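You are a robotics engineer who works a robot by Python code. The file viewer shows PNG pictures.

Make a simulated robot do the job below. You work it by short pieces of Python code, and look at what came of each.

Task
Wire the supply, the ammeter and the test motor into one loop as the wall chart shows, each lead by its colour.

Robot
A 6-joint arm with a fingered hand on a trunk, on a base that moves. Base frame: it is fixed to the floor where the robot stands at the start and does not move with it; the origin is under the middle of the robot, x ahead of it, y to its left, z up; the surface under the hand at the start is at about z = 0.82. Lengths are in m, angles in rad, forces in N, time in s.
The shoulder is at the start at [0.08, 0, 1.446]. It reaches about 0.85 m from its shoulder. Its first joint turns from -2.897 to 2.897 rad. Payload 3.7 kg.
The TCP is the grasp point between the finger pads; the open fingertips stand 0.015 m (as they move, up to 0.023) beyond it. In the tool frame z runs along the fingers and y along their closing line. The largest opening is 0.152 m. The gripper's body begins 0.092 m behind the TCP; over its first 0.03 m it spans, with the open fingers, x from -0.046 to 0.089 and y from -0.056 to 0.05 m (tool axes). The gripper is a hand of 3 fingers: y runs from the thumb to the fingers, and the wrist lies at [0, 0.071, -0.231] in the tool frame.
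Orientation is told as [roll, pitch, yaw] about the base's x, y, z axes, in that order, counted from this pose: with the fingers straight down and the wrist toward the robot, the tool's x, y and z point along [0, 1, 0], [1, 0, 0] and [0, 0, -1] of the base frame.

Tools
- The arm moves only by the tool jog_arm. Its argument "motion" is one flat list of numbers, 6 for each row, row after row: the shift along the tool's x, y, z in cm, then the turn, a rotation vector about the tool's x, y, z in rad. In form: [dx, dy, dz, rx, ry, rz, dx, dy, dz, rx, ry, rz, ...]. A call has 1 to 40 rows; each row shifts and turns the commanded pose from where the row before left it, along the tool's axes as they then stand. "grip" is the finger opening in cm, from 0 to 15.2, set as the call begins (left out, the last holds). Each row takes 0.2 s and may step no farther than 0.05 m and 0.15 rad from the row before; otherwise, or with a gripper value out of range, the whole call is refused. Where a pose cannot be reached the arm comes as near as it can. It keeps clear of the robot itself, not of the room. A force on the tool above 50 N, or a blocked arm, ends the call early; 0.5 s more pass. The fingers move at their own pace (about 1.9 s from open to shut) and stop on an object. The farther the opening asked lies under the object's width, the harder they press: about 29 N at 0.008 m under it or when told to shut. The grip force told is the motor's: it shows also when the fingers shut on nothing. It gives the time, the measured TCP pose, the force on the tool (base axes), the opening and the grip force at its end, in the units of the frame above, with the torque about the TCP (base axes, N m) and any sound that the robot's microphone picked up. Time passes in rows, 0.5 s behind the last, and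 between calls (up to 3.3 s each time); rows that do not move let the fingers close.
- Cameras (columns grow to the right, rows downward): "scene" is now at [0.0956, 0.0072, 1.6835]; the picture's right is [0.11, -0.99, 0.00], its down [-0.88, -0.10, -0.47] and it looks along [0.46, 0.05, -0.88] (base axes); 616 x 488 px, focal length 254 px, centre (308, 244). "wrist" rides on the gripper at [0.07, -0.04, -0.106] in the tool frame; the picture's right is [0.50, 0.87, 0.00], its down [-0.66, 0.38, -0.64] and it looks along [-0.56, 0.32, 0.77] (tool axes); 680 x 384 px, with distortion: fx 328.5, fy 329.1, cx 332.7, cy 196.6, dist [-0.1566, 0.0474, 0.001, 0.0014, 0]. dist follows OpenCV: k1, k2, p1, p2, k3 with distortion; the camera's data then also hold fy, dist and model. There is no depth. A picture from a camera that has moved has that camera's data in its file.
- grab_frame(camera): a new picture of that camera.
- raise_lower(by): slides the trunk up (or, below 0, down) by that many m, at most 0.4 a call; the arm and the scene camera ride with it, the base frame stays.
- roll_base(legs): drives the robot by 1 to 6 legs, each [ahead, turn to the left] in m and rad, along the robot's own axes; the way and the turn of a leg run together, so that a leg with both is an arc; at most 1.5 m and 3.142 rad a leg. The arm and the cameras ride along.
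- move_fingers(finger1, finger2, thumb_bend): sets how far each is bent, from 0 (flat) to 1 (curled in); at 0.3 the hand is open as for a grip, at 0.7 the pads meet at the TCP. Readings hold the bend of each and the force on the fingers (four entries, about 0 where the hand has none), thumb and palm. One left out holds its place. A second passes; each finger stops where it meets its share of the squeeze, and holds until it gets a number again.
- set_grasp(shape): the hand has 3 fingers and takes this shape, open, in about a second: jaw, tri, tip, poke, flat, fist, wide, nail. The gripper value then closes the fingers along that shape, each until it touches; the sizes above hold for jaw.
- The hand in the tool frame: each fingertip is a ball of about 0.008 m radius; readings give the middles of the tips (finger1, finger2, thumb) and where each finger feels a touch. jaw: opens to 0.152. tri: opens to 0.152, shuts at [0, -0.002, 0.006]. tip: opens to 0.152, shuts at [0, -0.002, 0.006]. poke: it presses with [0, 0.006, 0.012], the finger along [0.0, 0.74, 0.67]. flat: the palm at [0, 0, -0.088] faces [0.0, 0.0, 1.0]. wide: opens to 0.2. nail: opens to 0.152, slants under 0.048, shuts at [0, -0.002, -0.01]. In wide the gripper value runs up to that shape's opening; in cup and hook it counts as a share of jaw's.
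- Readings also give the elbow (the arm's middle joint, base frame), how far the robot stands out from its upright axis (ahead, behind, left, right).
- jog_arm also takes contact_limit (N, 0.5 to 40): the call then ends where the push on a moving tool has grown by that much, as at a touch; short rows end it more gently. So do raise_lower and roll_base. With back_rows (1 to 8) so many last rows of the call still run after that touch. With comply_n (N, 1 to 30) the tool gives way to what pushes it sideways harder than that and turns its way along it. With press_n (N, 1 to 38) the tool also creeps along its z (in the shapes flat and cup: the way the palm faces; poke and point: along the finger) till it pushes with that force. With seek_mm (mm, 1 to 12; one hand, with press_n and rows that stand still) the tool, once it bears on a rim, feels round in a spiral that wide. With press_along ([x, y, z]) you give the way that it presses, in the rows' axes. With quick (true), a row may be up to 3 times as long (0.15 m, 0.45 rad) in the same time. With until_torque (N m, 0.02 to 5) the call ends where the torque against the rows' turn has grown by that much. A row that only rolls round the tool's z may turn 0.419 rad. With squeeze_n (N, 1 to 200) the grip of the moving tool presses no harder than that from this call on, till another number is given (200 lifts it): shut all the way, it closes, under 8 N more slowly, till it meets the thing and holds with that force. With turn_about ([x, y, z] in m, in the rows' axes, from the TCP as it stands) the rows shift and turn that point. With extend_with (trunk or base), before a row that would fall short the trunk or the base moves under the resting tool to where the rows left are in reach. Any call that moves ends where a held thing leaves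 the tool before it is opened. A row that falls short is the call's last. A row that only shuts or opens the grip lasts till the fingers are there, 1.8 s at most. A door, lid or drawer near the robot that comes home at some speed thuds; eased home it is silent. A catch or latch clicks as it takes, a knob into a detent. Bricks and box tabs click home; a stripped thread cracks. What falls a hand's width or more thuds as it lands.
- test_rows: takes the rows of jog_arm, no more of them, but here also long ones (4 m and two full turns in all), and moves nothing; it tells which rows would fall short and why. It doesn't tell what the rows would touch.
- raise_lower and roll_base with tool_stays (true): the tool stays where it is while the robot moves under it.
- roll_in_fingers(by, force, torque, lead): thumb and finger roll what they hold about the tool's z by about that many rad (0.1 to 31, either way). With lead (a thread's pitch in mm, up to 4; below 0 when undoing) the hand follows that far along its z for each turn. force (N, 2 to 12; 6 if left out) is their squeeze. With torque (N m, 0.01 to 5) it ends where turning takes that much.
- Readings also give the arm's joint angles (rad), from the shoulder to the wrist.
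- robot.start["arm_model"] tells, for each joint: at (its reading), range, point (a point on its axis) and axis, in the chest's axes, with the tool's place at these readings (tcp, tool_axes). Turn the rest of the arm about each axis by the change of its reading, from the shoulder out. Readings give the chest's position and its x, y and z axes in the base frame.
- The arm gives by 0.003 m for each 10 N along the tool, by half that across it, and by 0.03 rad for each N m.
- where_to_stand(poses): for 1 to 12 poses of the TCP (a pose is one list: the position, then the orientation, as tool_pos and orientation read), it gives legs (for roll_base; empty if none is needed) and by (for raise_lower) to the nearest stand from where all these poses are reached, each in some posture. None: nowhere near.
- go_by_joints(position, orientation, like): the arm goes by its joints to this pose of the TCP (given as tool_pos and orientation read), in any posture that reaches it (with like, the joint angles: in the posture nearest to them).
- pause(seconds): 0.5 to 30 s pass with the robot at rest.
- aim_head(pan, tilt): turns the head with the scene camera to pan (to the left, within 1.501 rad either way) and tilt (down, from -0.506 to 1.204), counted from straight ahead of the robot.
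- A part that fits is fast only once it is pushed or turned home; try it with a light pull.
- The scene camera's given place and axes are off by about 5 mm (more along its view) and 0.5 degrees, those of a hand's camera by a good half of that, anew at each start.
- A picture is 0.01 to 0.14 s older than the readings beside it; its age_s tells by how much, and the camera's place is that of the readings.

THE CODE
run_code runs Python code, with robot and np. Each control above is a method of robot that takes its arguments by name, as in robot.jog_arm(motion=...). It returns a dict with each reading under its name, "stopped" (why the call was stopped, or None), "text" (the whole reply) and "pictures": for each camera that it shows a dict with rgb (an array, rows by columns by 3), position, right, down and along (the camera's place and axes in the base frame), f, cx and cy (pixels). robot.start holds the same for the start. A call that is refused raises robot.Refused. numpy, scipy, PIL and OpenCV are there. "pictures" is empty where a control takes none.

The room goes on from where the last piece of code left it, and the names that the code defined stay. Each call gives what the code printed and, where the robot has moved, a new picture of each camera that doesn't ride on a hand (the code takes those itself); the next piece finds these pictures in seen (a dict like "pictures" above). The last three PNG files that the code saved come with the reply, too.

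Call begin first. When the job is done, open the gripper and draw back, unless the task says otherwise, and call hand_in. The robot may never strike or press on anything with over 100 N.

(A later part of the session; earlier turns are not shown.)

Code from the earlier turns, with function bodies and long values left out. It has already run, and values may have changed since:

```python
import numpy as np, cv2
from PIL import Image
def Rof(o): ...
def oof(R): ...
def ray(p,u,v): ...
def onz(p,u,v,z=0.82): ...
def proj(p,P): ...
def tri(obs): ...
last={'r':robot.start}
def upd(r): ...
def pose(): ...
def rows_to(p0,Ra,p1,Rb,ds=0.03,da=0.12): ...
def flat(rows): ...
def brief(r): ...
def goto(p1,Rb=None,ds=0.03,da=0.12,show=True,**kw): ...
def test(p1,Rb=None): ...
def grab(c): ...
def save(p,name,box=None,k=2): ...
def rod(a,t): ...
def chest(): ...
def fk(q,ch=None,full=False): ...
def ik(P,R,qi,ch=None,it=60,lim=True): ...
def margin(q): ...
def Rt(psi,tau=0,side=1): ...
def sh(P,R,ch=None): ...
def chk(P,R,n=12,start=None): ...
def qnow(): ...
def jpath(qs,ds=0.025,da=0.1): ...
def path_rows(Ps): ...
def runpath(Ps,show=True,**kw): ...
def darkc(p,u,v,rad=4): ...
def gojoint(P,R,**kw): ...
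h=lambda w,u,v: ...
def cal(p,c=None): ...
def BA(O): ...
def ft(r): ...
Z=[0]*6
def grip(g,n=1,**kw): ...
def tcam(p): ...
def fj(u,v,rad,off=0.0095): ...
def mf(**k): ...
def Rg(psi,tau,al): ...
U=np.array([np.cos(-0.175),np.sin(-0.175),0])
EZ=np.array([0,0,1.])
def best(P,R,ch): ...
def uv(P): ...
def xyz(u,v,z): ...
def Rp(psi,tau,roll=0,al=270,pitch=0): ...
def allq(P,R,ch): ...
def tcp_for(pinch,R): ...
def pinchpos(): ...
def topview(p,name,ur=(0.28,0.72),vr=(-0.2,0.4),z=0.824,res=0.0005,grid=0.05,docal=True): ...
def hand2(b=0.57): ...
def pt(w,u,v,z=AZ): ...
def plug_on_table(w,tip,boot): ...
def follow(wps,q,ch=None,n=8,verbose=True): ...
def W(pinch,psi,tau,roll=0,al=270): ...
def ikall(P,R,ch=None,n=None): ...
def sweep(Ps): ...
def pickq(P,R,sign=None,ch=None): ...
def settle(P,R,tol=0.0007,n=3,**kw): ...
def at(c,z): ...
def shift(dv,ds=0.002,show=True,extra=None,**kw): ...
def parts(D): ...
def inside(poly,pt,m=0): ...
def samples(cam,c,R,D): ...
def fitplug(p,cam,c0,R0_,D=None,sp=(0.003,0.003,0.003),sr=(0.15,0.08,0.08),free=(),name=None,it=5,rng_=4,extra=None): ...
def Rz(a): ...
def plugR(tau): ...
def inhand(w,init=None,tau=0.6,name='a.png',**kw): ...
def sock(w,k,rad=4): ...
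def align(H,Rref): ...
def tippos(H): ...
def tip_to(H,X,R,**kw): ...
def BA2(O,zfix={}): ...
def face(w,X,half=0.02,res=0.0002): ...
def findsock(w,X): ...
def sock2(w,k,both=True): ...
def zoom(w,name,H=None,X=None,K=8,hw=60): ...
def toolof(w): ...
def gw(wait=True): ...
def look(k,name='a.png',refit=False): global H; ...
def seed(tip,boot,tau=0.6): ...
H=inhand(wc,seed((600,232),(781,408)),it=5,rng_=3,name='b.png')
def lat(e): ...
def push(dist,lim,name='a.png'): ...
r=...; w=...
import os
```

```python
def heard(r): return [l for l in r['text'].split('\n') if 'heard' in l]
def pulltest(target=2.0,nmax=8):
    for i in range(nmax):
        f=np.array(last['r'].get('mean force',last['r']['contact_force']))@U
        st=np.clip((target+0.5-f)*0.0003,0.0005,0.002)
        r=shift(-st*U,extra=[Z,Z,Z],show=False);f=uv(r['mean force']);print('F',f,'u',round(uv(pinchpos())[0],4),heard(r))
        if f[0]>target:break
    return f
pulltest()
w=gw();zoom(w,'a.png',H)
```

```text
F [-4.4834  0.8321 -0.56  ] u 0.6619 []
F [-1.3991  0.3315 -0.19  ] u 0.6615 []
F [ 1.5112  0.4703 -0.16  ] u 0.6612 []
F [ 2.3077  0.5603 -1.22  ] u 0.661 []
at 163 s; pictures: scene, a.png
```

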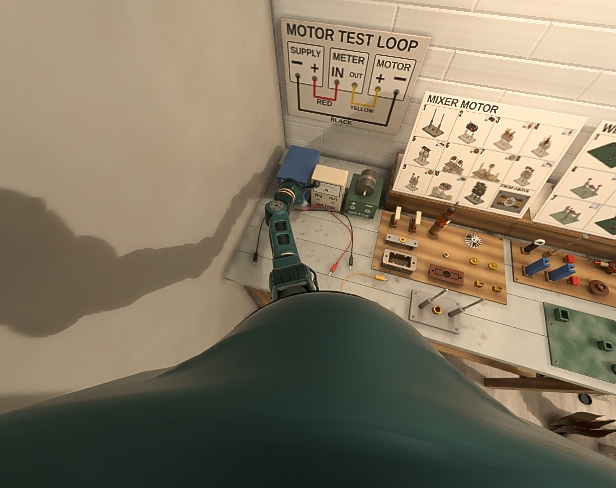

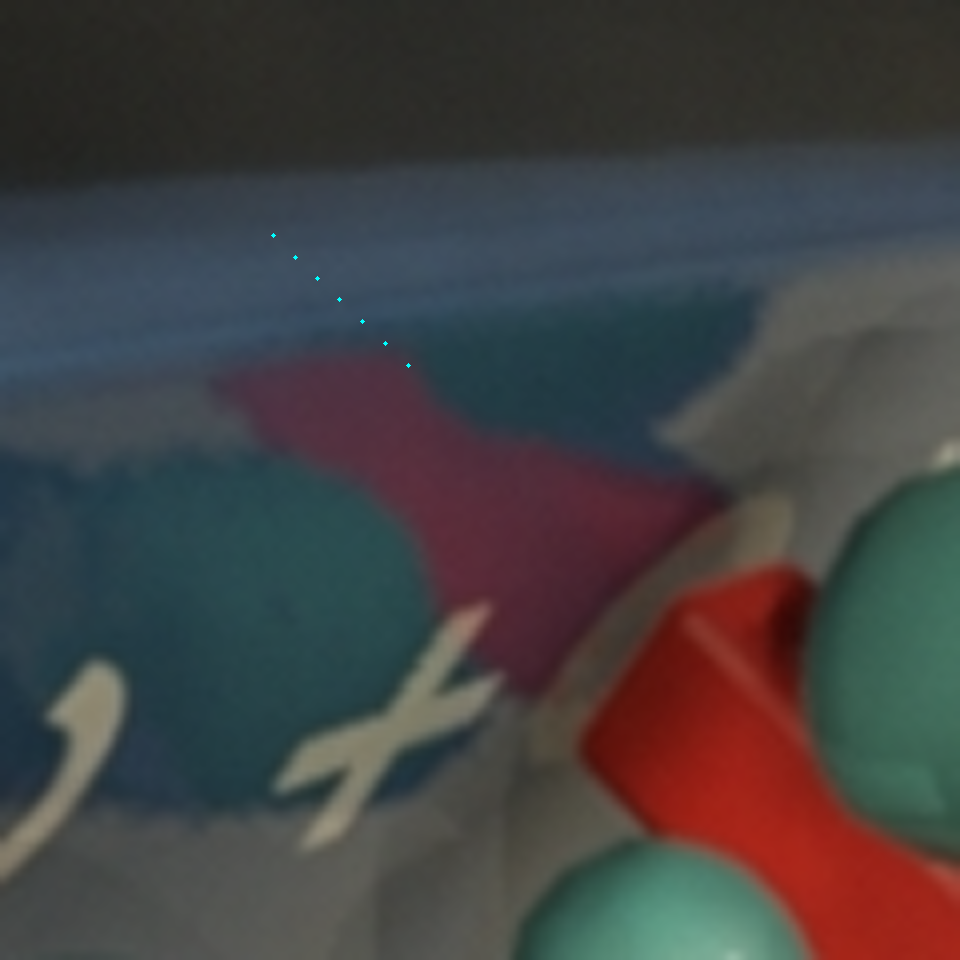

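```python
def release():
    shift(0.0015*U,extra=[Z,Z])
    r=mf(finger1=0.61,finger2=0.61);print(heard(r))
    r=shift(0.03*EZ-0.012*U,ds=0.005,contact_limit=4);print(heard(r))
    r=shift(0.03*EZ-0.07*U,ds=0.015);print(heard(r))
release()
w=gw();save(w,'a.png')
s=grab('scene');save(s,'b.png',(200,130,440,340),5)
```

```text
t 164.0 pos [0.6939, 0.1211, 0.8778] ori [0.001, 0.626, 2.988] F [0.3, -0.4, -1.5] T [0.05, 0.03, 0.0] w 0.0392 gf 11.7 stop None
w 0.0388 bend [0.61, 0.61, 0.99] tips [[0.0224, 0.0134, 0.006], [-0.0232, 0.0132, 0.0064], [-0.0006, 0.029, -0.0405]] ff [0.0, 0.0, 0.0, 0.1, 0.0, 0.1]
[]
t 166.9 pos [0.6816, 0.1222, 0.9069] ori [0.003, 0.628, 2.988] F [0.1, -0.5, 0.3] T [0.03, -0.02, -0.03] w 0.0388 gf 0.1 stop None
[]
t 168.5 pos [0.6126, 0.1359, 0.9379] ori [0.001, 0.631, 2.986] F [-0.5, 0.0, -1.4] T [0.03, -0.02, 0.01] w 0.0388 gf 0.1 stop None
[]
at 169 s; pictures: scene, a.png, b.png
```

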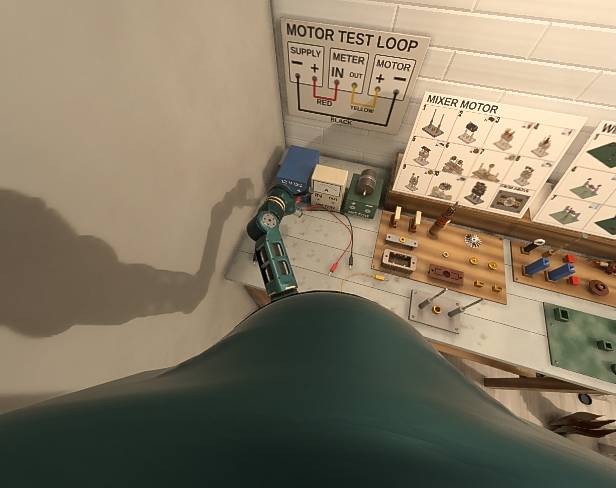

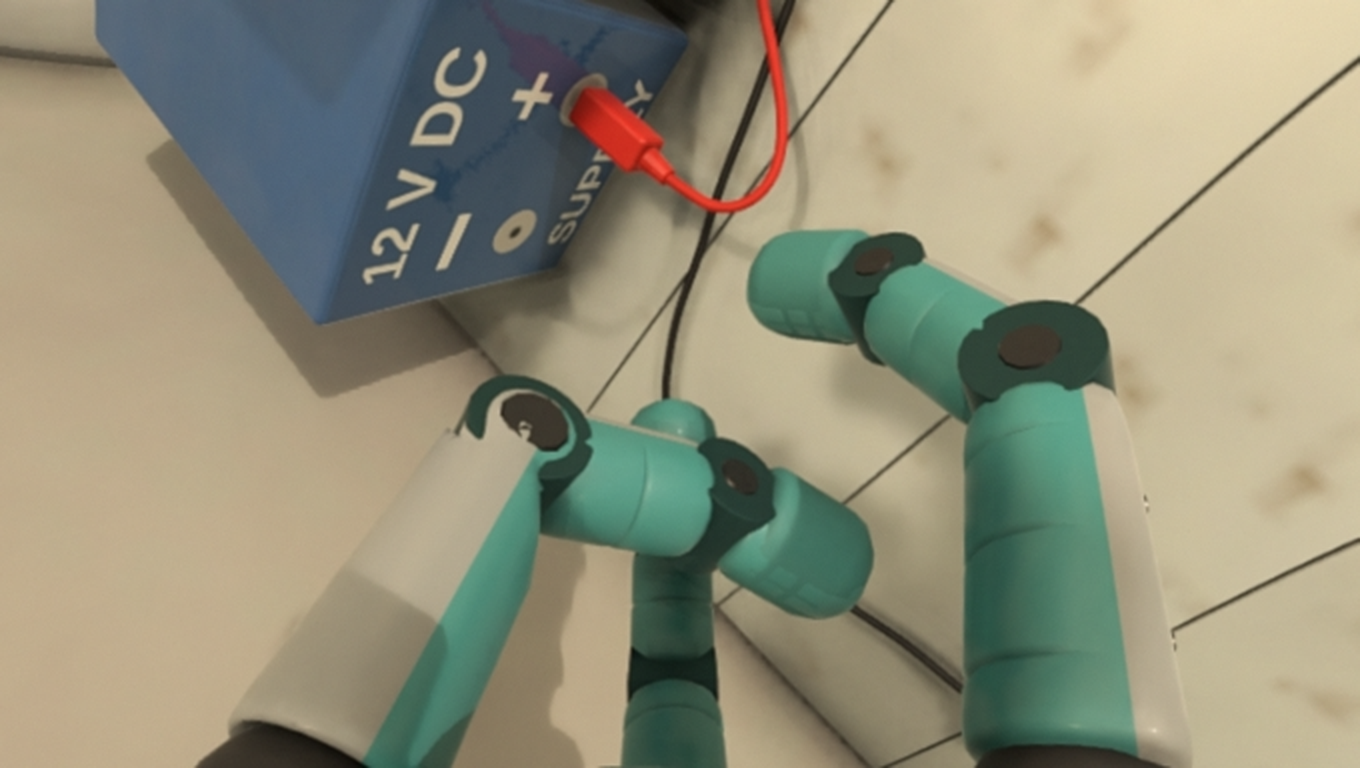

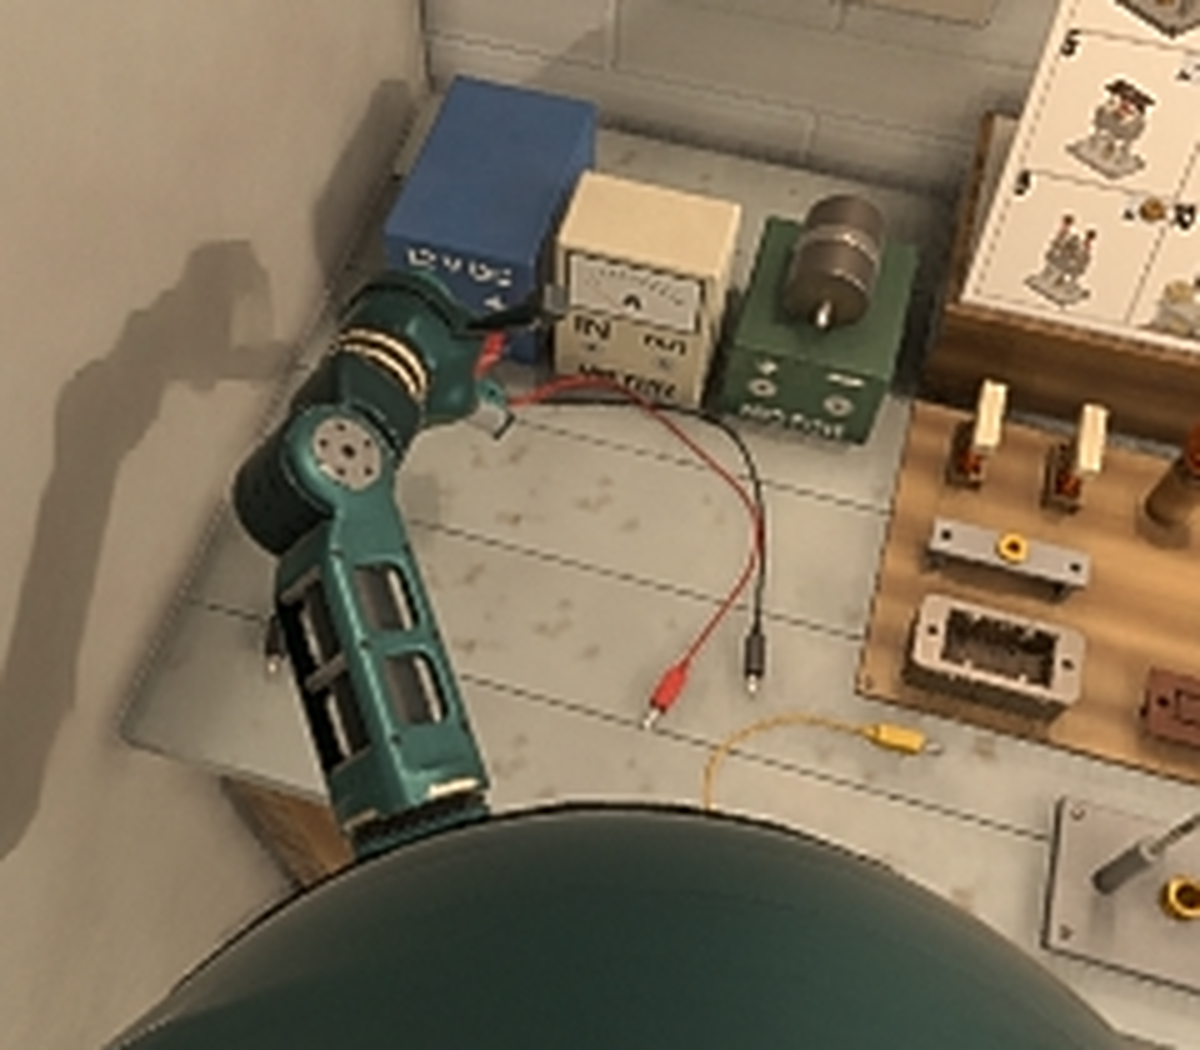

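```python
qn=qnow();print(qn)
qg=pickq(*W(xyz(0.40,0.24,0.90),np.pi-0.2,0,0,90),-1);print(qg)
q1=qn.copy();q1[0]=-0.2;q1[1]=0.0;q1[3]=1.85
q2=qg.copy();q2[0]=-0.2;q2[1]=0.0;q2[3]=1.85
for a,b in [(qn,q1),(q1,q2),(q2,qg)]:
    Ps=jpath([a,b]);sweep(Ps)
    print([np.round(uv(P_),2).tolist() for P_,R_ in Ps[::4]])
```

```text
[-0.447  0.246  0.     1.531  2.199  0.75   0.955]
[-0.5472  0.172   0.      1.8509 -0.454  -1.4814 -2.4808]
tips [0.5044 0.0629 0.9252] [0.574  0.2611 0.9631] | body [ 0.4409 -0.0039  0.9524] [0.5684 0.2935 1.0648] | wrist [0.3536 0.1229 1.0808] [0.3872 0.236  1.0834]
[[0.58, 0.24, 0.94], [0.57, 0.15, 0.94]]
tips [0.3613 0.0213 0.84  ] [0.5889 0.3385 1.2259] | body [ 0.3362 -0.0145  0.8809] [0.5505 0.3125 1.224 ] | wrist [0.3536 0.1225 1.0829] [0.3541 0.123  1.0836]
[[0.55, 0.08, 0.95], [0.57, 0.06, 0.99], [0.58, 0.05, 1.03], [0.58, 0.05, 1.08], [0.58, 0.07, 1.13], [0.58, 0.1, 1.17], [0.57, 0.14, 1.2], [0.55, 0.19, 1.2], [0.53, 0.24, 1.19], [0.52, 0.29, 1.15], [0.5, 0.31, 1.1], [0.48, 0.32, 1.04], [0.47, 0.31, 0.98], [0.45, 0.28, 0.92], [0.43, 0.22, 0.88], [0.41, 0.16, 0.85], [0.39, 0.1, 0.85]]
tips [0.3613 0.0661 0.84  ] [0.399  0.262  0.9485] | body [ 0.3362 -0.0145  0.8838] [0.476  0.2956 1.008 ] | wrist [0.3362 0.123  1.0836] [0.3551 0.2416 1.139 ]
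[[0.38, 0.08, 0.85], [0.4, 0.16, 0.88], [0.41, 0.24, 0.91]]
at 169 s; pictures: none, as the robot has not moved
```

```python
r=upd(robot.raise_lower(by=0.06));brief(r)
qn=qnow()
qg=pickq(*W(xyz(0.40,0.24,0.90),np.pi-0.2,0,0,90),-1);print(qg)
q1=qn.copy();q1[0]=-0.08;q1[1]=0.0;q1[3]=1.85
q2=qg.copy();q2[0]=-0.08;q2[1]=0.0;q2[3]=1.85
Ps=jpath([qn,q1,q2,qg],0.03,0.12);sweep(Ps);print(len(Ps))
print(robot.test_rows(motion=flat(path_rows(Ps)[:40]))['text'])
```

```text
t 170.3 pos [0.6128, 0.1331, 0.9965] ori [0.003, 0.629, 2.985] F [-0.4, 0.1, 0.2] T [-0.01, 0.01, 0.07] w 0.0388 gf 0.0 stop None
[-0.5463  0.1364  0.      1.6702 -0.4719 -1.2872 -2.3833]
tips [ 0.3782 -0.0428  0.9019] [0.5864 0.2818 1.29  ] | body [ 0.3561 -0.0554  0.9434] [0.5716 0.2956 1.2861] | wrist [0.3362 0.0889 1.139 ] [0.3881 0.2416 1.1424]
69
every row is in reach
fingertips at the last pose, as now bent (base frame): [[0.566, 0.166, 1.2], [0.582, 0.13, 1.221], [0.533, 0.124, 1.201]]
at 170 s; pictures: scene
```

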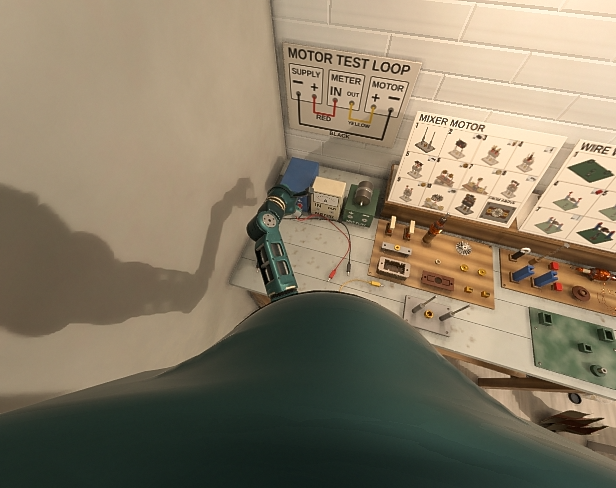

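```python
qm=q1+(q2-q1)*0.55
r=runpath(jpath([qn,q1,qm],0.03,0.12));print(qnow(),qm)
if np.abs(qnow()-qm).max()<0.25:
    r=runpath(jpath([qnow(),q2,qg],0.03,0.12));print(qnow(),qg)
    mf(finger1=0.57,finger2=0.57)
    wa=gw();save(wa,'a.png')
```

```text
t 178.3 pos [0.5812, 0.1103, 1.2338] ori [-2.855, -0.852, -3.03] F [0.3, 0.2, 0.3] T [0.0, 0.01, 0.01] w 0.0388 gf 0.1 stop None
[-0.077  0.002  0.     1.841  0.764 -0.37  -0.916] [-0.08    0.      0.      1.85    0.7286 -0.3709 -0.8806]
t 185.1 pos [0.4411, 0.1696, 0.9093] ori [0.0, -0.004, 2.935] F [0.5, 0.3, 0.1] T [-0.01, 0.01, -0.02] w 0.0388 gf 0.1 stop None
[-0.56   0.143  0.     1.663 -0.478 -1.297 -2.365] [-0.5463  0.1364  0.      1.6702 -0.4719 -1.2872 -2.3833]
w 0.0415 bend [0.56, 0.56, 0.99] tips [[0.0299, 0.017, 0.0058], [-0.0305, 0.0174, 0.0059], [-0.0006, 0.029, -0.0405]] ff [0.0, 0.1, 0.0, 0.1, 0.1, 0.1]
at 187 s; pictures: scene, a.png
```

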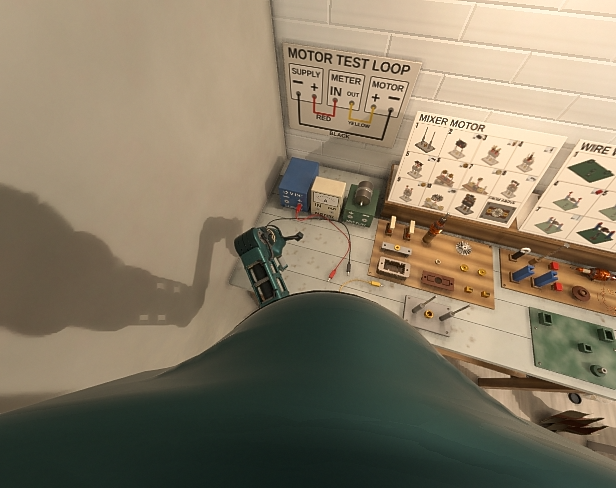

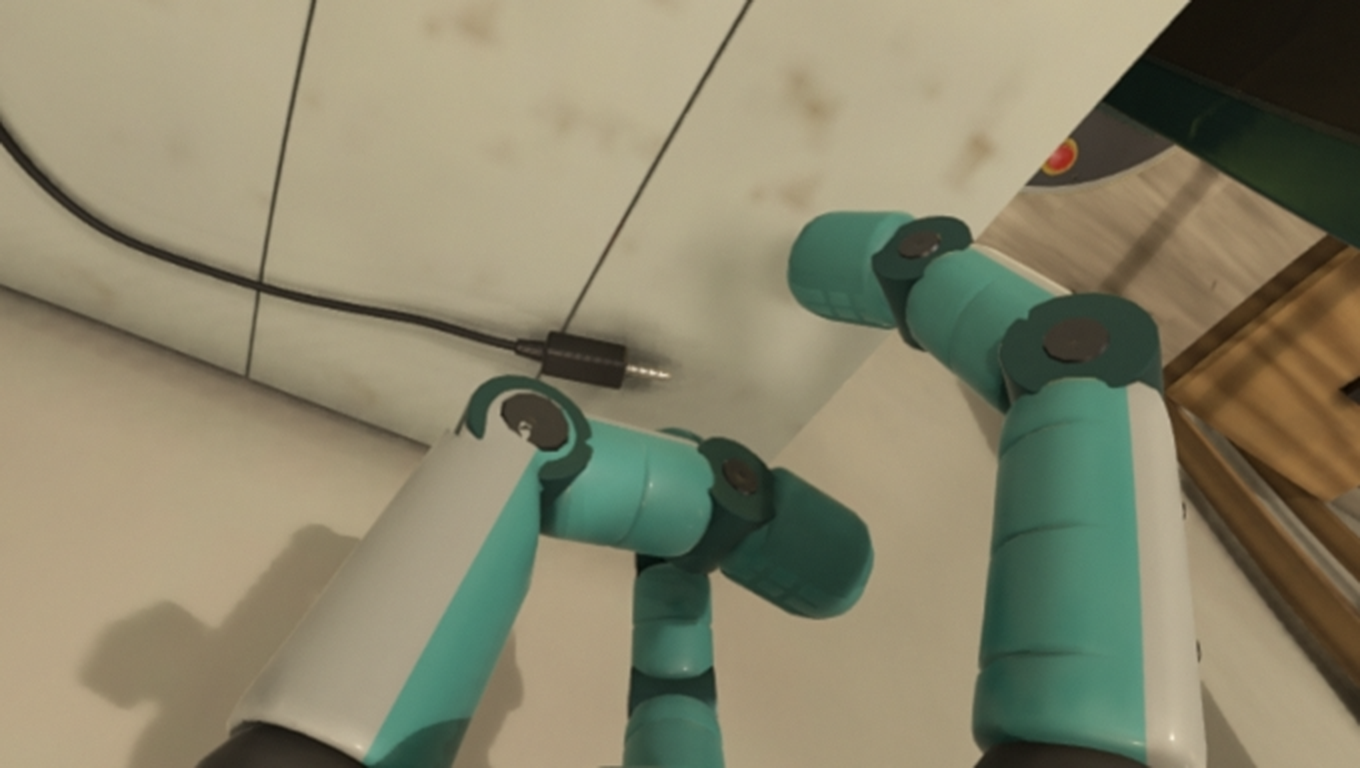

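```python
c,d,psi=plug_on_table(wa,(670,376),(516,347))
r=goto(*W(at(c,0.855),psi,0,0,90),ds=0.008,contact_limit=4)
mf(finger1=0.59,finger2=0.59)
wa=gw();c,Rpl=fitplug(wa,cal(wa),c,Rz(psi),sp=(.003,.003,.0002),sr=(.01,.01,.08),name='a.png',it=6,rng_=5);d=Rpl[:,0];psi=np.arctan2(d[1],d[0]);print(uv(c),psi)
```

```text
len 0.05674195701205643 centre [0.4037 0.3107 0.8275] psi -3.064486823429547
t 190.3 pos [0.458, 0.2342, 0.8639] ori [0.002, 0.003, -3.061] F [0.8, 0.3, 0.0] T [0.01, -0.04, 0.03] w 0.0415 gf 0.1 stop None
w 0.0395 bend [0.59, 0.59, 1.0] tips [[0.0249, 0.0151, 0.0054], [-0.0247, 0.015, 0.006], [-0.0006, 0.029, -0.0405]] ff [0.1, 0.0, 0.0, 0.1, 0.0, 0.1]
fit n 142 rms 0.26 dx [-0.0008 -0.0001 -0.0002] dr [-0.0114  0.0049 -0.0185] sd [0.0001 0.0001 0.0002 0.0088 0.0094 0.0052] {}
[0.4045 0.311  0.8273] -3.0830510402055196
at 192 s; pictures: scene, a.png
```

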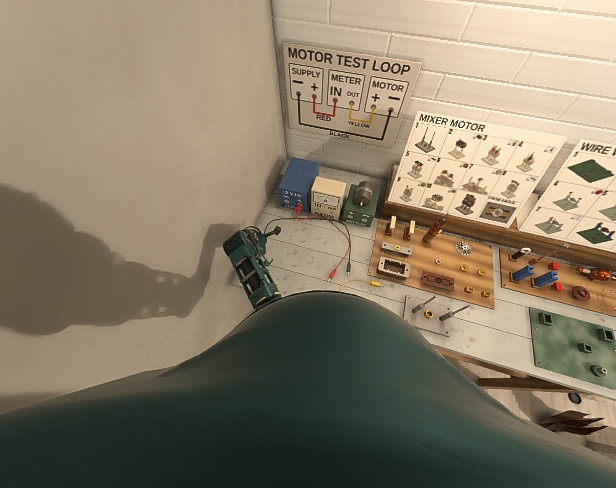

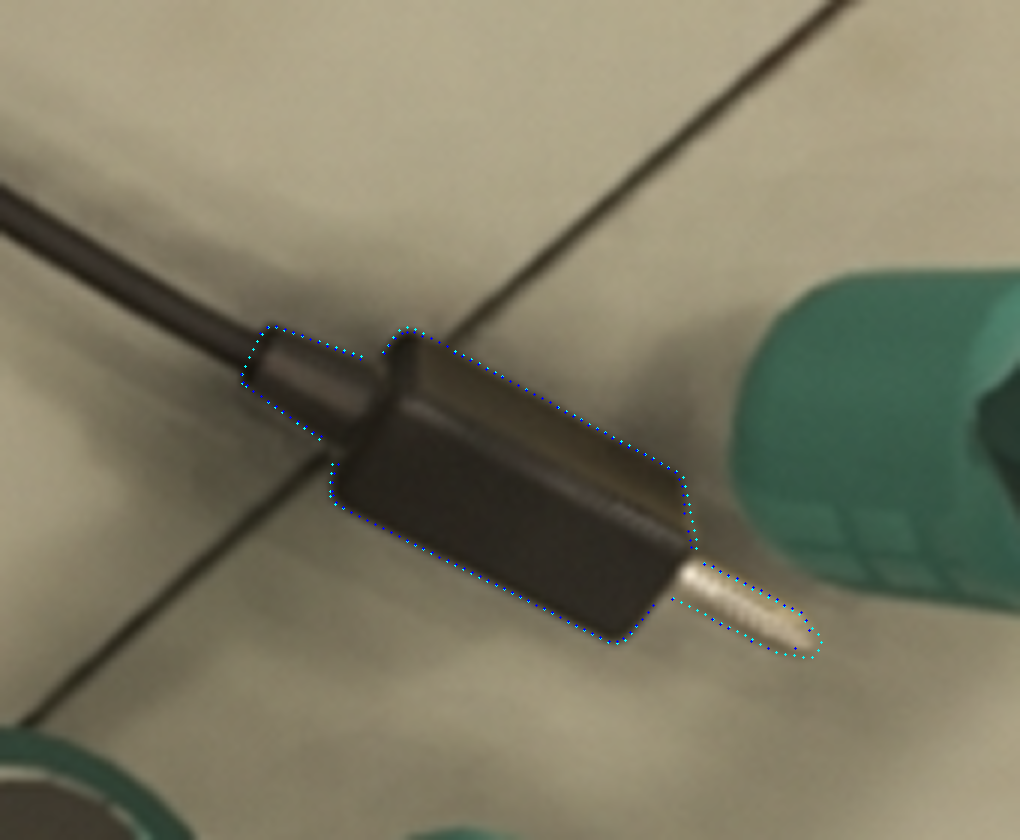

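```python
r=goto(*W(at(c-0.001*d,0.8292),psi,0,0,90),ds=0.003,contact_limit=2.5);print(uv(pinchpos()))
mf(finger1=0.64,finger2=0.64)
r=mf(finger1=0.73,finger2=0.73);print(r.get('touch'))
r=shift([0,0,0.015],ds=0.005);ft(r)
wps=[pose(),W(xyz(0.385,0.22,0.85),np.radians(165),0,0,90),W(xyz(0.375,0.15,0.85),np.radians(100),0,0,90),W(xyz(0.41,0.20,0.842),np.radians(45),0,0,90),W(xyz(0.42,0.215,0.84),np.radians(35),0,0,90),W(xyz(0.42,0.215,0.828),np.radians(35),0,0,90)]
m,qs=follow(wps,qnow())
if min(r['finger forces'][:2])>5:
    for w_ in wps[1:3]:r=goto(*w_,ds=0.012,da=0.08)
    ft(r)
save(gw(),'a.png')
```

```text
t 194.0 pos [0.4609, 0.2374, 0.837] ori [0.002, 0.0, -3.083] F [-0.2, 0.2, -0.3] T [-0.02, 0.01, -0.01] w 0.0393 gf 0.1 stop None
[0.4055 0.3123 0.829 ]
w 0.0378 bend [0.64, 0.64, 0.99] tips [[0.0166, 0.0105, 0.0063], [-0.0177, 0.0098, 0.0067], [-0.0006, 0.029, -0.0405]] ff [0.1, 0.0, 0.1, 0.1, 0.0, 0.0]
w 0.0389 bend [0.67, 0.67, 1.0] tips [[0.0115, 0.0067, 0.0072], [-0.012, 0.0072, 0.0073], [-0.0006, 0.029, -0.0405]] ff [10.1, 9.8, 0.0, 0.0, 0.1, 0.0]
[[0.0065, 0.007, 0.0065], [-0.0069, 0.0065, 0.0077], None]
t 197.0 pos [0.4605, 0.2373, 0.8534] ori [0.0, 0.001, -3.083] F [-0.1, 0.0, -0.4] T [0.03, -0.01, 0.0] w 0.0397 gf 9.5 stop None
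w 0.0397 bend [0.67, 0.66, 1.0] tips [[0.0115, 0.0067, 0.0072], [-0.012, 0.0072, 0.0073], [-0.0001, 0.0293, -0.0413]] ff [9.4, 9.3, 0.0, 0.0, 0.1, 0.0]
  margins [0.61, 0.22, -0.02, -0.02, 0.01] maxstep 0.13 [[-0.6, 0.3, 1.3, -0.4, -1.0, -2.4], [-0.5, 0.1, 1.6, -0.5, -1.2, -2.2], [-0.4, 0.1, 1.5, -0.7, -1.8, -1.4], [-0.4, 0.5, 0.9, -0.3, -2.0, -0.4], [-0.4, 0.6, 0.8, -0.2, -2.0, -0.2], [-0.4, 0.6, 0.7, -0.2, -1.9, -0.2]]
t 199.3 pos [0.4256, 0.1472, 0.8565] ori [-0.006, -0.005, 2.881] F [-0.1, -0.3, -1.3] T [0.0, -0.03, 0.0] w 0.0397 gf 9.8 stop None
t 202.7 pos [0.3963, 0.0773, 0.8578] ori [0.002, 0.006, 1.749] F [0.2, -0.2, 0.1] T [-0.03, 0.02, -0.02] w 0.0393 gf 9.7 stop None
w 0.0393 bend [0.67, 0.66, 1.0] tips [[0.0115, 0.0067, 0.0072], [-0.012, 0.0072, 0.0073], [-0.0001, 0.0293, -0.0413]] ff [9.4, 9.4, 0.0, 0.0, 0.0, 0.0]
at 203 s; pictures: scene, a.png
```

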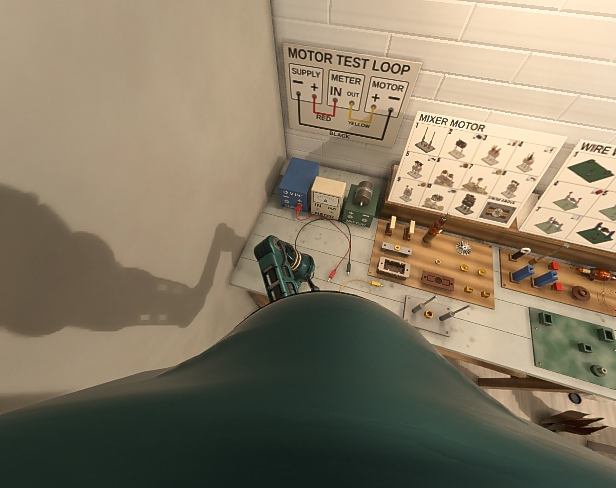

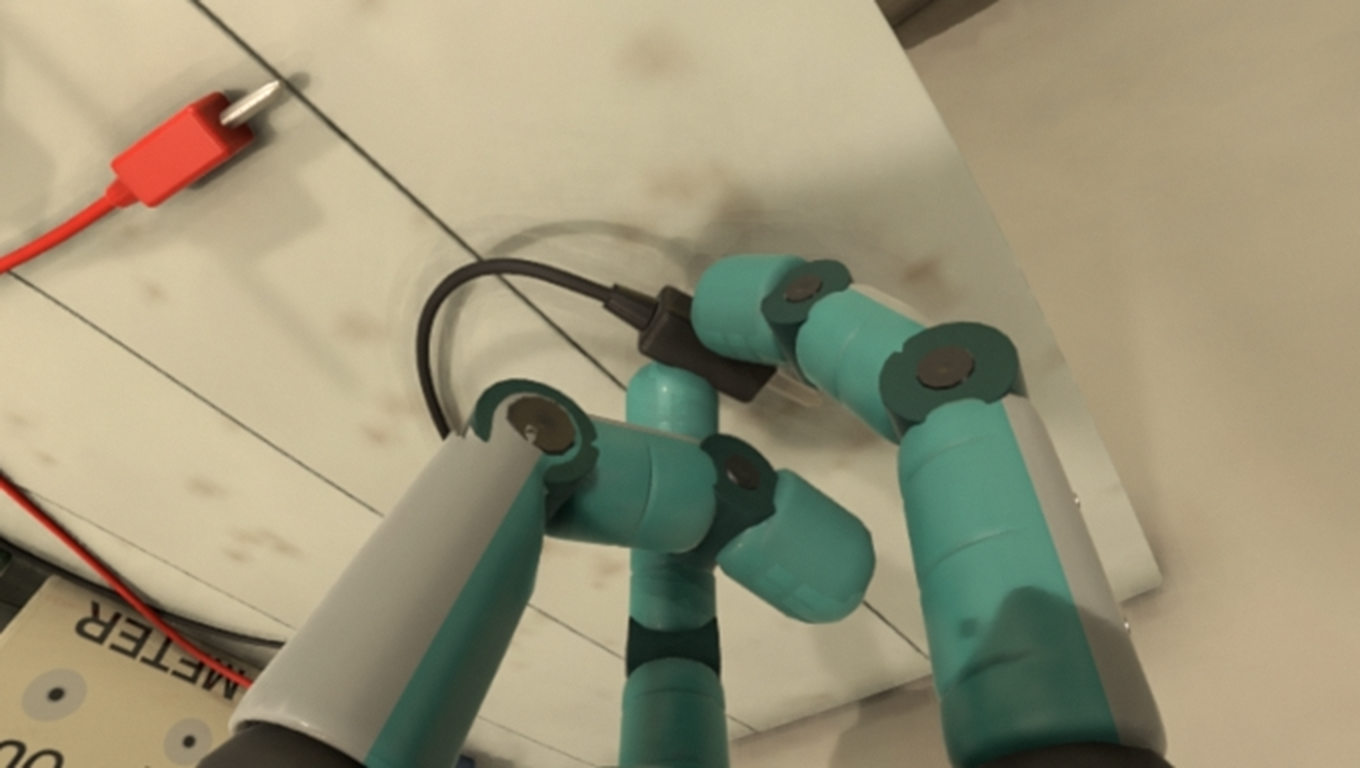

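```python
wps=[pose(),W(xyz(0.395,0.21,0.84),np.radians(80),0,0,90),W(xyz(0.425,0.23,0.837),np.radians(40),0,0,90),W(xyz(0.425,0.23,0.827),np.radians(40),0,0,90)]
m,qs=follow(wps,qnow())
if m>0:
    for w_ in wps[1:3]:r=goto(*w_,ds=0.01,da=0.08,contact_limit=5)
    r=goto(*wps[3],ds=0.0015,contact_limit=2)
    upd(robot.pause(seconds=3))
    mf(finger1=0.635,finger2=0.635);mf(finger1=0.6,finger2=0.6);mf(finger1=0.55,finger2=0.55)
    shift([0,0,0.014],ds=0.004)
    save(gw(),'a.png')
```

```text
margins [0.09, 0.04, 0.1] maxstep 0.09 [[-0.4, 0.1, 1.5, -0.7, -1.8, -1.4], [-0.5, 0.4, 1.1, -0.6, -1.9, -1.0], [-0.4, 0.6, 0.6, -0.2, -1.9, -0.3], [-0.4, 0.7, 0.5, -0.2, -1.8, -0.3]]
t 206.1 pos [0.423, 0.1302, 0.8479] ori [0.002, -0.002, 1.4] F [0.4, 0.4, -0.9] T [0.0, -0.01, 0.03] w 0.0396 gf 9.8 stop None
t 208.4 pos [0.4531, 0.1466, 0.8456] ori [-0.004, 0.001, 0.696] F [-0.1, 1.1, 0.1] T [0.01, -0.01, 0.03] w 0.0396 gf 9.1 stop None
t 210.3 pos [0.4538, 0.148, 0.8387] ori [-0.003, -0.001, 0.699] F [0.9, -0.4, 1.2] T [0.0, -0.01, -0.03] w 0.0396 gf 10.1 stop stopped in row 7: the force on the tool changed by as much as was asked; the commanded pose now lies on the row's line, as far along as the tool got
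w 0.0385 bend [0.63, 0.63, 1.0] tips [[0.019, 0.011, 0.006], [-0.0191, 0.0111, 0.0062], [0.0, 0.0291, -0.0398]] ff [0.1, 0.0, 0.0, 0.0, 0.1, 0.0]
w 0.039 bend [0.6, 0.6, 0.99] tips [[0.0237, 0.0139, 0.0053], [-0.0242, 0.0139, 0.0064], [0.0, 0.0291, -0.0398]] ff [0.0, 0.1, 0.0, 0.0, 0.0, 0.0]
w 0.0416 bend [0.55, 0.55, 1.0] tips [[0.0322, 0.0177, 0.0059], [-0.0319, 0.0176, 0.0055], [0.0, 0.0291, -0.0398]] ff [0.1, 0.1, 0.1, 0.0, 0.0, 0.0]
t 217.6 pos [0.4544, 0.1476, 0.8525] ori [-0.003, -0.001, 0.699] F [0.1, -0.4, 0.1] T [-0.03, 0.06, -0.03] w 0.0417 gf 0.0 stop None
at 218 s; pictures: scene, a.png
```

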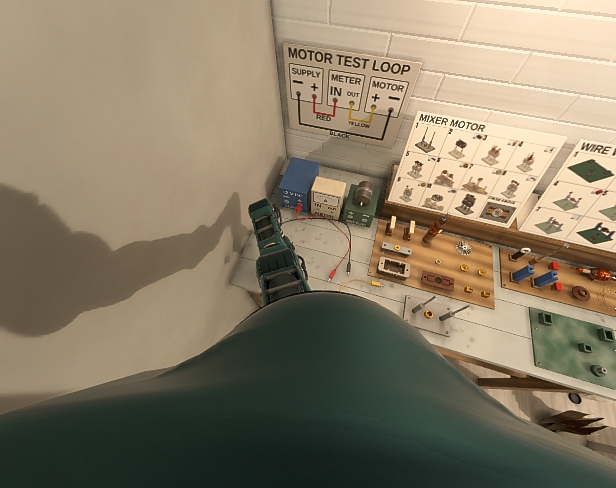

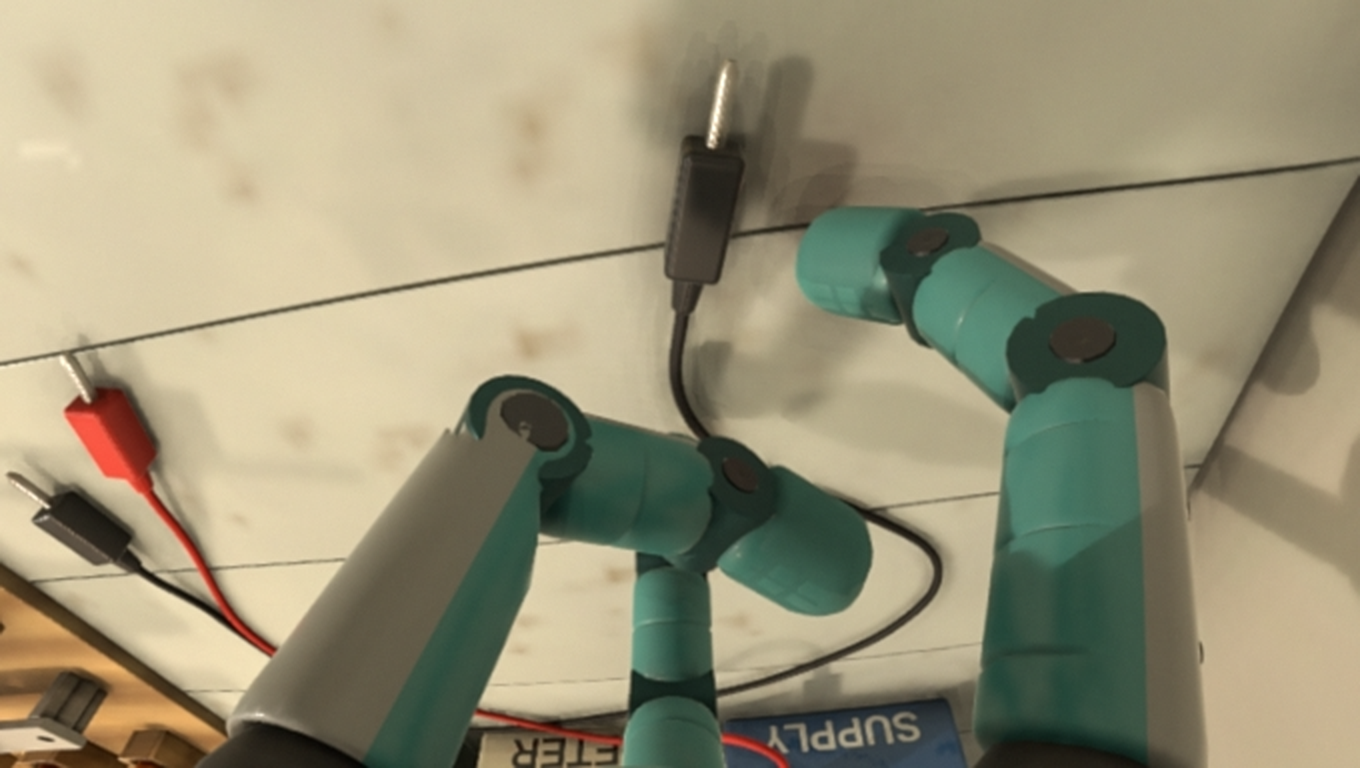

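```python
wa=gw();c,d,psi=plug_on_table(wa,(731,60),(683,312))
c,Rpl=fitplug(wa,cal(wa),c,Rz(psi),sp=(.003,.003,.0002),sr=(.01,.01,.08),name='a.png',it=6,rng_=4);d=Rpl[:,0];psi=np.arctan2(d[1],d[0]);print(uv(c),np.degrees(psi))
for dz in (0.03,0,-0.03):
    ch=(np.array([0,0,1.4456+dz]),np.eye(3))
    for tau in (-0.15,0,0.15,0.3):
        print(dz,tau,[(best(*W(at(c,z),psi,tau),ch) or [None])[0] for z in (0.828,0.84,0.855)])
topview(wa,'b.png',(0.30,0.70),(-0.05,0.4));
```

```text
len 0.05887953889822995 centre [0.4049 0.2327 0.8275] psi 2.647896346119323
fit n 180 rms 0.34 dx [ 0.0012  0.0002 -0.0001] dr [-0.0112  0.0032 -0.0101] sd [0.0001 0.     0.0002 0.0067 0.0082 0.002 ] {}
[0.4038 0.2329 0.8274] 151.13444466242015
0.03 -0.15 [0.33, 0.28, 0.21]
0.03 0 [0.33, 0.25, 0.18]
0.03 0.15 [None, None, 0.25]
0.03 0.3 [None, None, None]
0 -0.15 [0.2, 0.15, 0.09]
0 0 [0.16, 0.11, 0.05]
0 0.15 [0.21, 0.12, 0.04]
0 0.3 [None, None, None]
-0.03 -0.15 [0.08, 0.04, None]
-0.03 0 [0.04, None, None]
-0.03 0.15 [0.03, None, None]
-0.03 0.3 [None, 0.08, None]
at 219 s; pictures: scene, a.png, b.png
```

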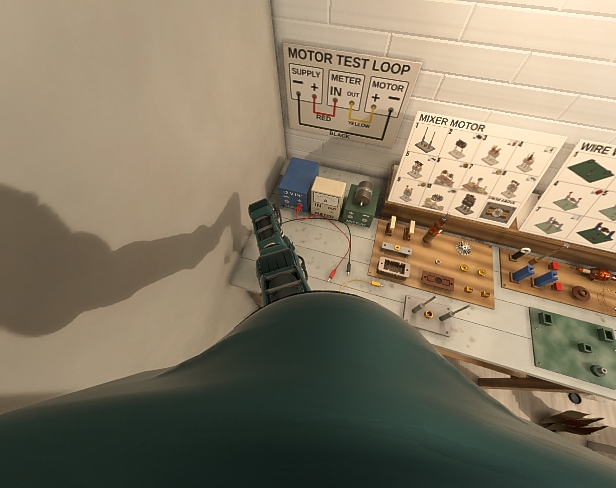

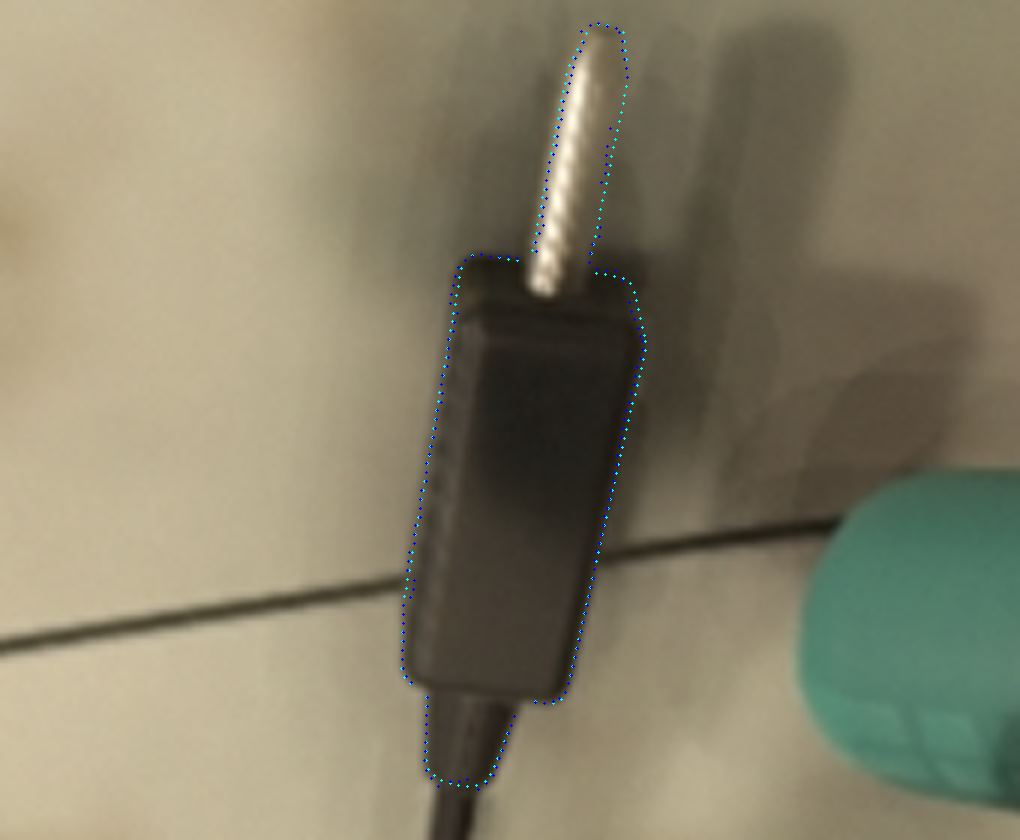

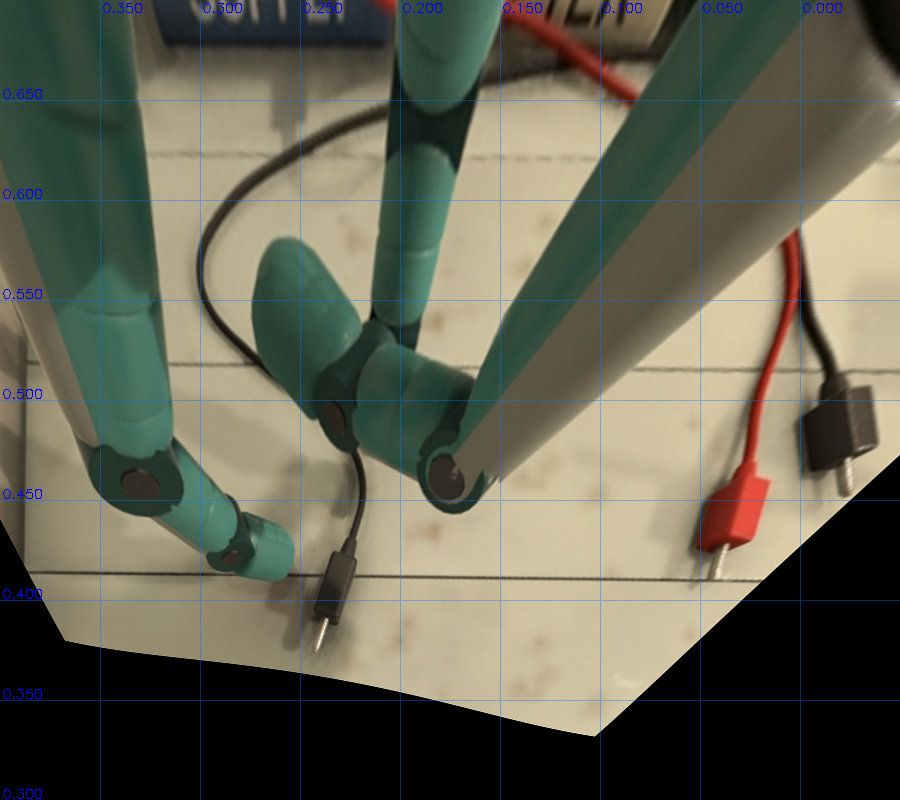

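```python
r=upd(robot.raise_lower(by=0.025));brief(r)
wps=[pose(),W(at(c,0.862),psi,0.08)]
m,qs=follow(wps,qnow(),n=16)
if m>0:
    goto(*wps[1],da=0.1)
    r=upd(robot.raise_lower(by=-0.015));brief(r)
    mf(finger1=0.59,finger2=0.59)
    wa=gw();c,Rpl=fitplug(wa,cal(wa),c,Rz(psi),sp=(.003,.003,.0002),sr=(.01,.01,.08),name='a.png',it=6,rng_=5);d=Rpl[:,0];psi=np.arctan2(d[1],d[0]);print(uv(c),np.degrees(psi))
    follow([pose(),W(at(c,0.829),psi,0.08)],qnow())
```

```text
t 219.6 pos [0.4541, 0.148, 0.8773] ori [-0.003, -0.001, 0.699] F [-0.9, -0.4, 1.1] T [-0.01, 0.04, -0.03] w 0.0417 gf 0.1 stop None
  margins [0.04] maxstep 0.07 [[-0.4, 0.6, 0.7, -0.2, -2.0, -0.3], [-0.3, 0.5, 0.8, 0.5, -1.9, 0.8]]
t 222.7 pos [0.4301, 0.1617, 0.8722] ori [0.004, 0.085, -0.506] F [0.1, 0.3, 0.4] T [-0.01, 0.0, 0.0] w 0.0417 gf 0.2 stop None
t 223.5 pos [0.4314, 0.1619, 0.8562] ori [0.005, 0.083, -0.504] F [0.3, 0.1, 0.3] T [0.0, 0.01, -0.02] w 0.0416 gf 0.0 stop None
w 0.0392 bend [0.59, 0.59, 0.99] tips [[0.0248, 0.014, 0.0056], [-0.0251, 0.0142, 0.0059], [-0.0002, 0.0291, -0.0405]] ff [0.1, 0.0, 0.1, 0.1, 0.0, 0.1]
fit n 141 rms 0.26 dx [ 0.0016  0.0005 -0.0001] dr [ 0.0077 -0.0029  0.0074] sd [0.0001 0.0001 0.0002 0.0092 0.0088 0.0048] {}
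[0.4021 0.2329 0.8273] 151.55610726840894
  margins [0.13] maxstep 0.03 [[-0.3, 0.5, 0.8, 0.5, -1.9, 0.8], [-0.3, 0.6, 0.6, 0.5, -1.8, 0.7]]
at 225 s; pictures: scene, a.png
```

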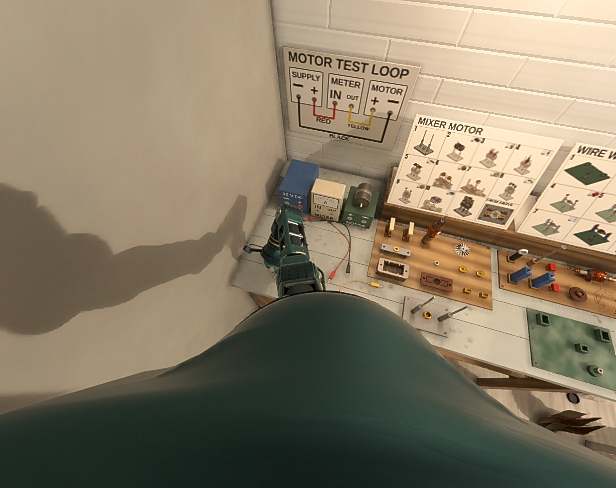

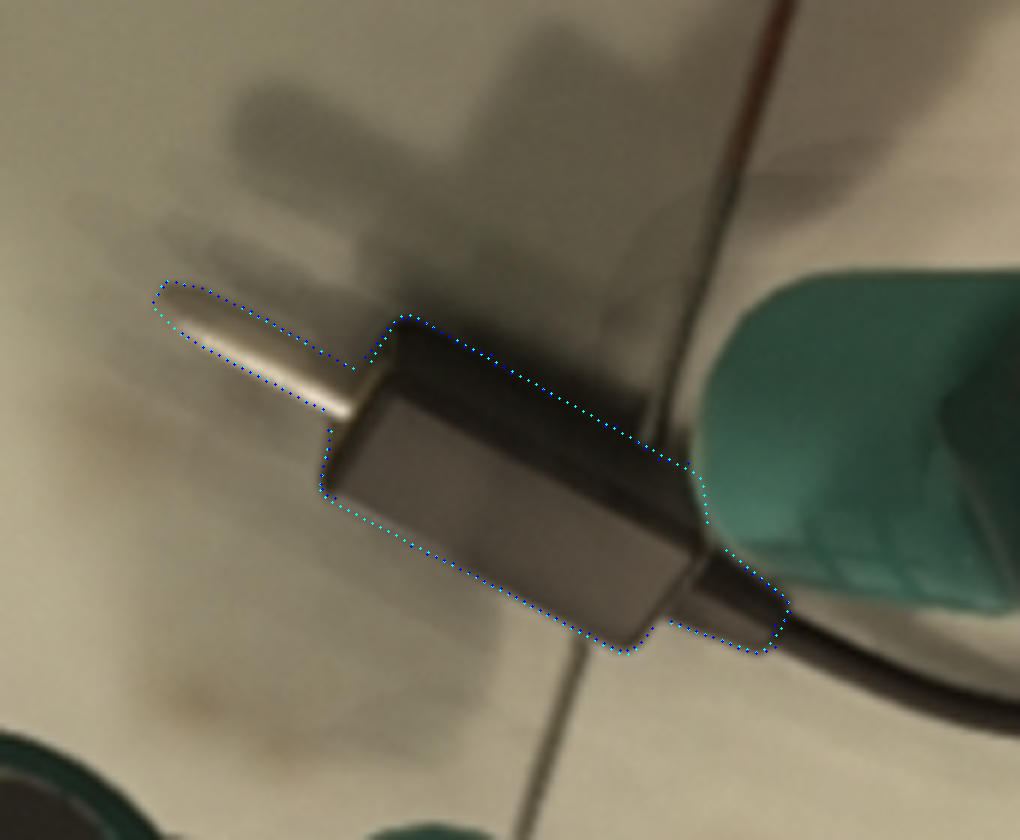

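```python
r=goto(*W(at(c-0.002*d,0.8285),psi,0.08),ds=0.002,contact_limit=2);print(uv(pinchpos()))
mf(finger1=0.64,finger2=0.64)
r=mf(finger1=0.73,finger2=0.73);print(r.get('touch'))
r=shift([0,0,0.012],ds=0.004);ft(r)
wc=gw();H=inhand(wc,tau=0.08,it=7,rng_=5,name='a.png')
wps=[pose(),W(xyz(0.41,0.22,0.843),np.radians(70),0.08),W(xyz(0.41,0.22,0.83),np.radians(70),0.08),W(xyz(0.41,0.22,0.83),np.radians(70),0.8)]
m,qs=follow(wps,qnow(),n=12)
```

```text
t 227.4 pos [0.4347, 0.1607, 0.8371] ori [-0.001, 0.077, -0.498] F [0.3, 0.7, -0.4] T [0.02, 0.0, 0.0] w 0.039 gf 0.1 stop None
[0.4063 0.2318 0.8286]
w 0.0374 bend [0.64, 0.64, 1.0] tips [[0.017, 0.0098, 0.0055], [-0.0167, 0.0102, 0.0057], [-0.0002, 0.0291, -0.0405]] ff [0.1, 0.0, 0.0, 0.0, 0.0, 0.0]
w 0.0392 bend [0.67, 0.67, 1.0] tips [[0.0124, 0.0074, 0.0069], [-0.0116, 0.0063, 0.0073], [-0.0005, 0.0286, -0.0403]] ff [10.5, 10.5, 0.0, 0.1, 0.0, 0.0]
[[0.0078, 0.0065, 0.007], [-0.0059, 0.0059, 0.0072], None]
t 230.6 pos [0.434, 0.161, 0.8497] ori [-0.002, 0.078, -0.495] F [0.7, -0.1, 0.3] T [0.04, 0.0, 0.01] w 0.039 gf 10.3 stop None
w 0.039 bend [0.67, 0.67, 1.0] tips [[0.0124, 0.0074, 0.0069], [-0.0116, 0.0063, 0.0073], [0.0001, 0.029, -0.0398]] ff [10.3, 10.2, 0.0, 0.1, 0.1, 0.0]
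fit n 81 rms 0.27 dx [ 0.0009 -0.0001 -0.0024] dr [-0.1025  0.0634  0.0436] sd [0.0002 0.0004 0.0006 0.0616 0.0395 0.0265] {}
centre [0.0005 0.0046 0.0121] tip [-0.0008 -0.0274  0.0168] rot vs nominal (roll,pitch down,yaw left) [-0.1025  0.0634  0.0436]
  margins [0.18, 0.85, 0.6] maxstep 0.11 [[-0.3, 0.6, 0.7, 0.5, -1.8, 0.8], [-0.2, 0.1, 1.4, 0.7, -1.2, 1.9], [-0.2, 0.1, 1.3, 0.7, -1.1, 1.9], [0.2, 0.2, 0.8, 1.6, -1.4, 1.0]]
at 231 s; pictures: scene, a.png
```

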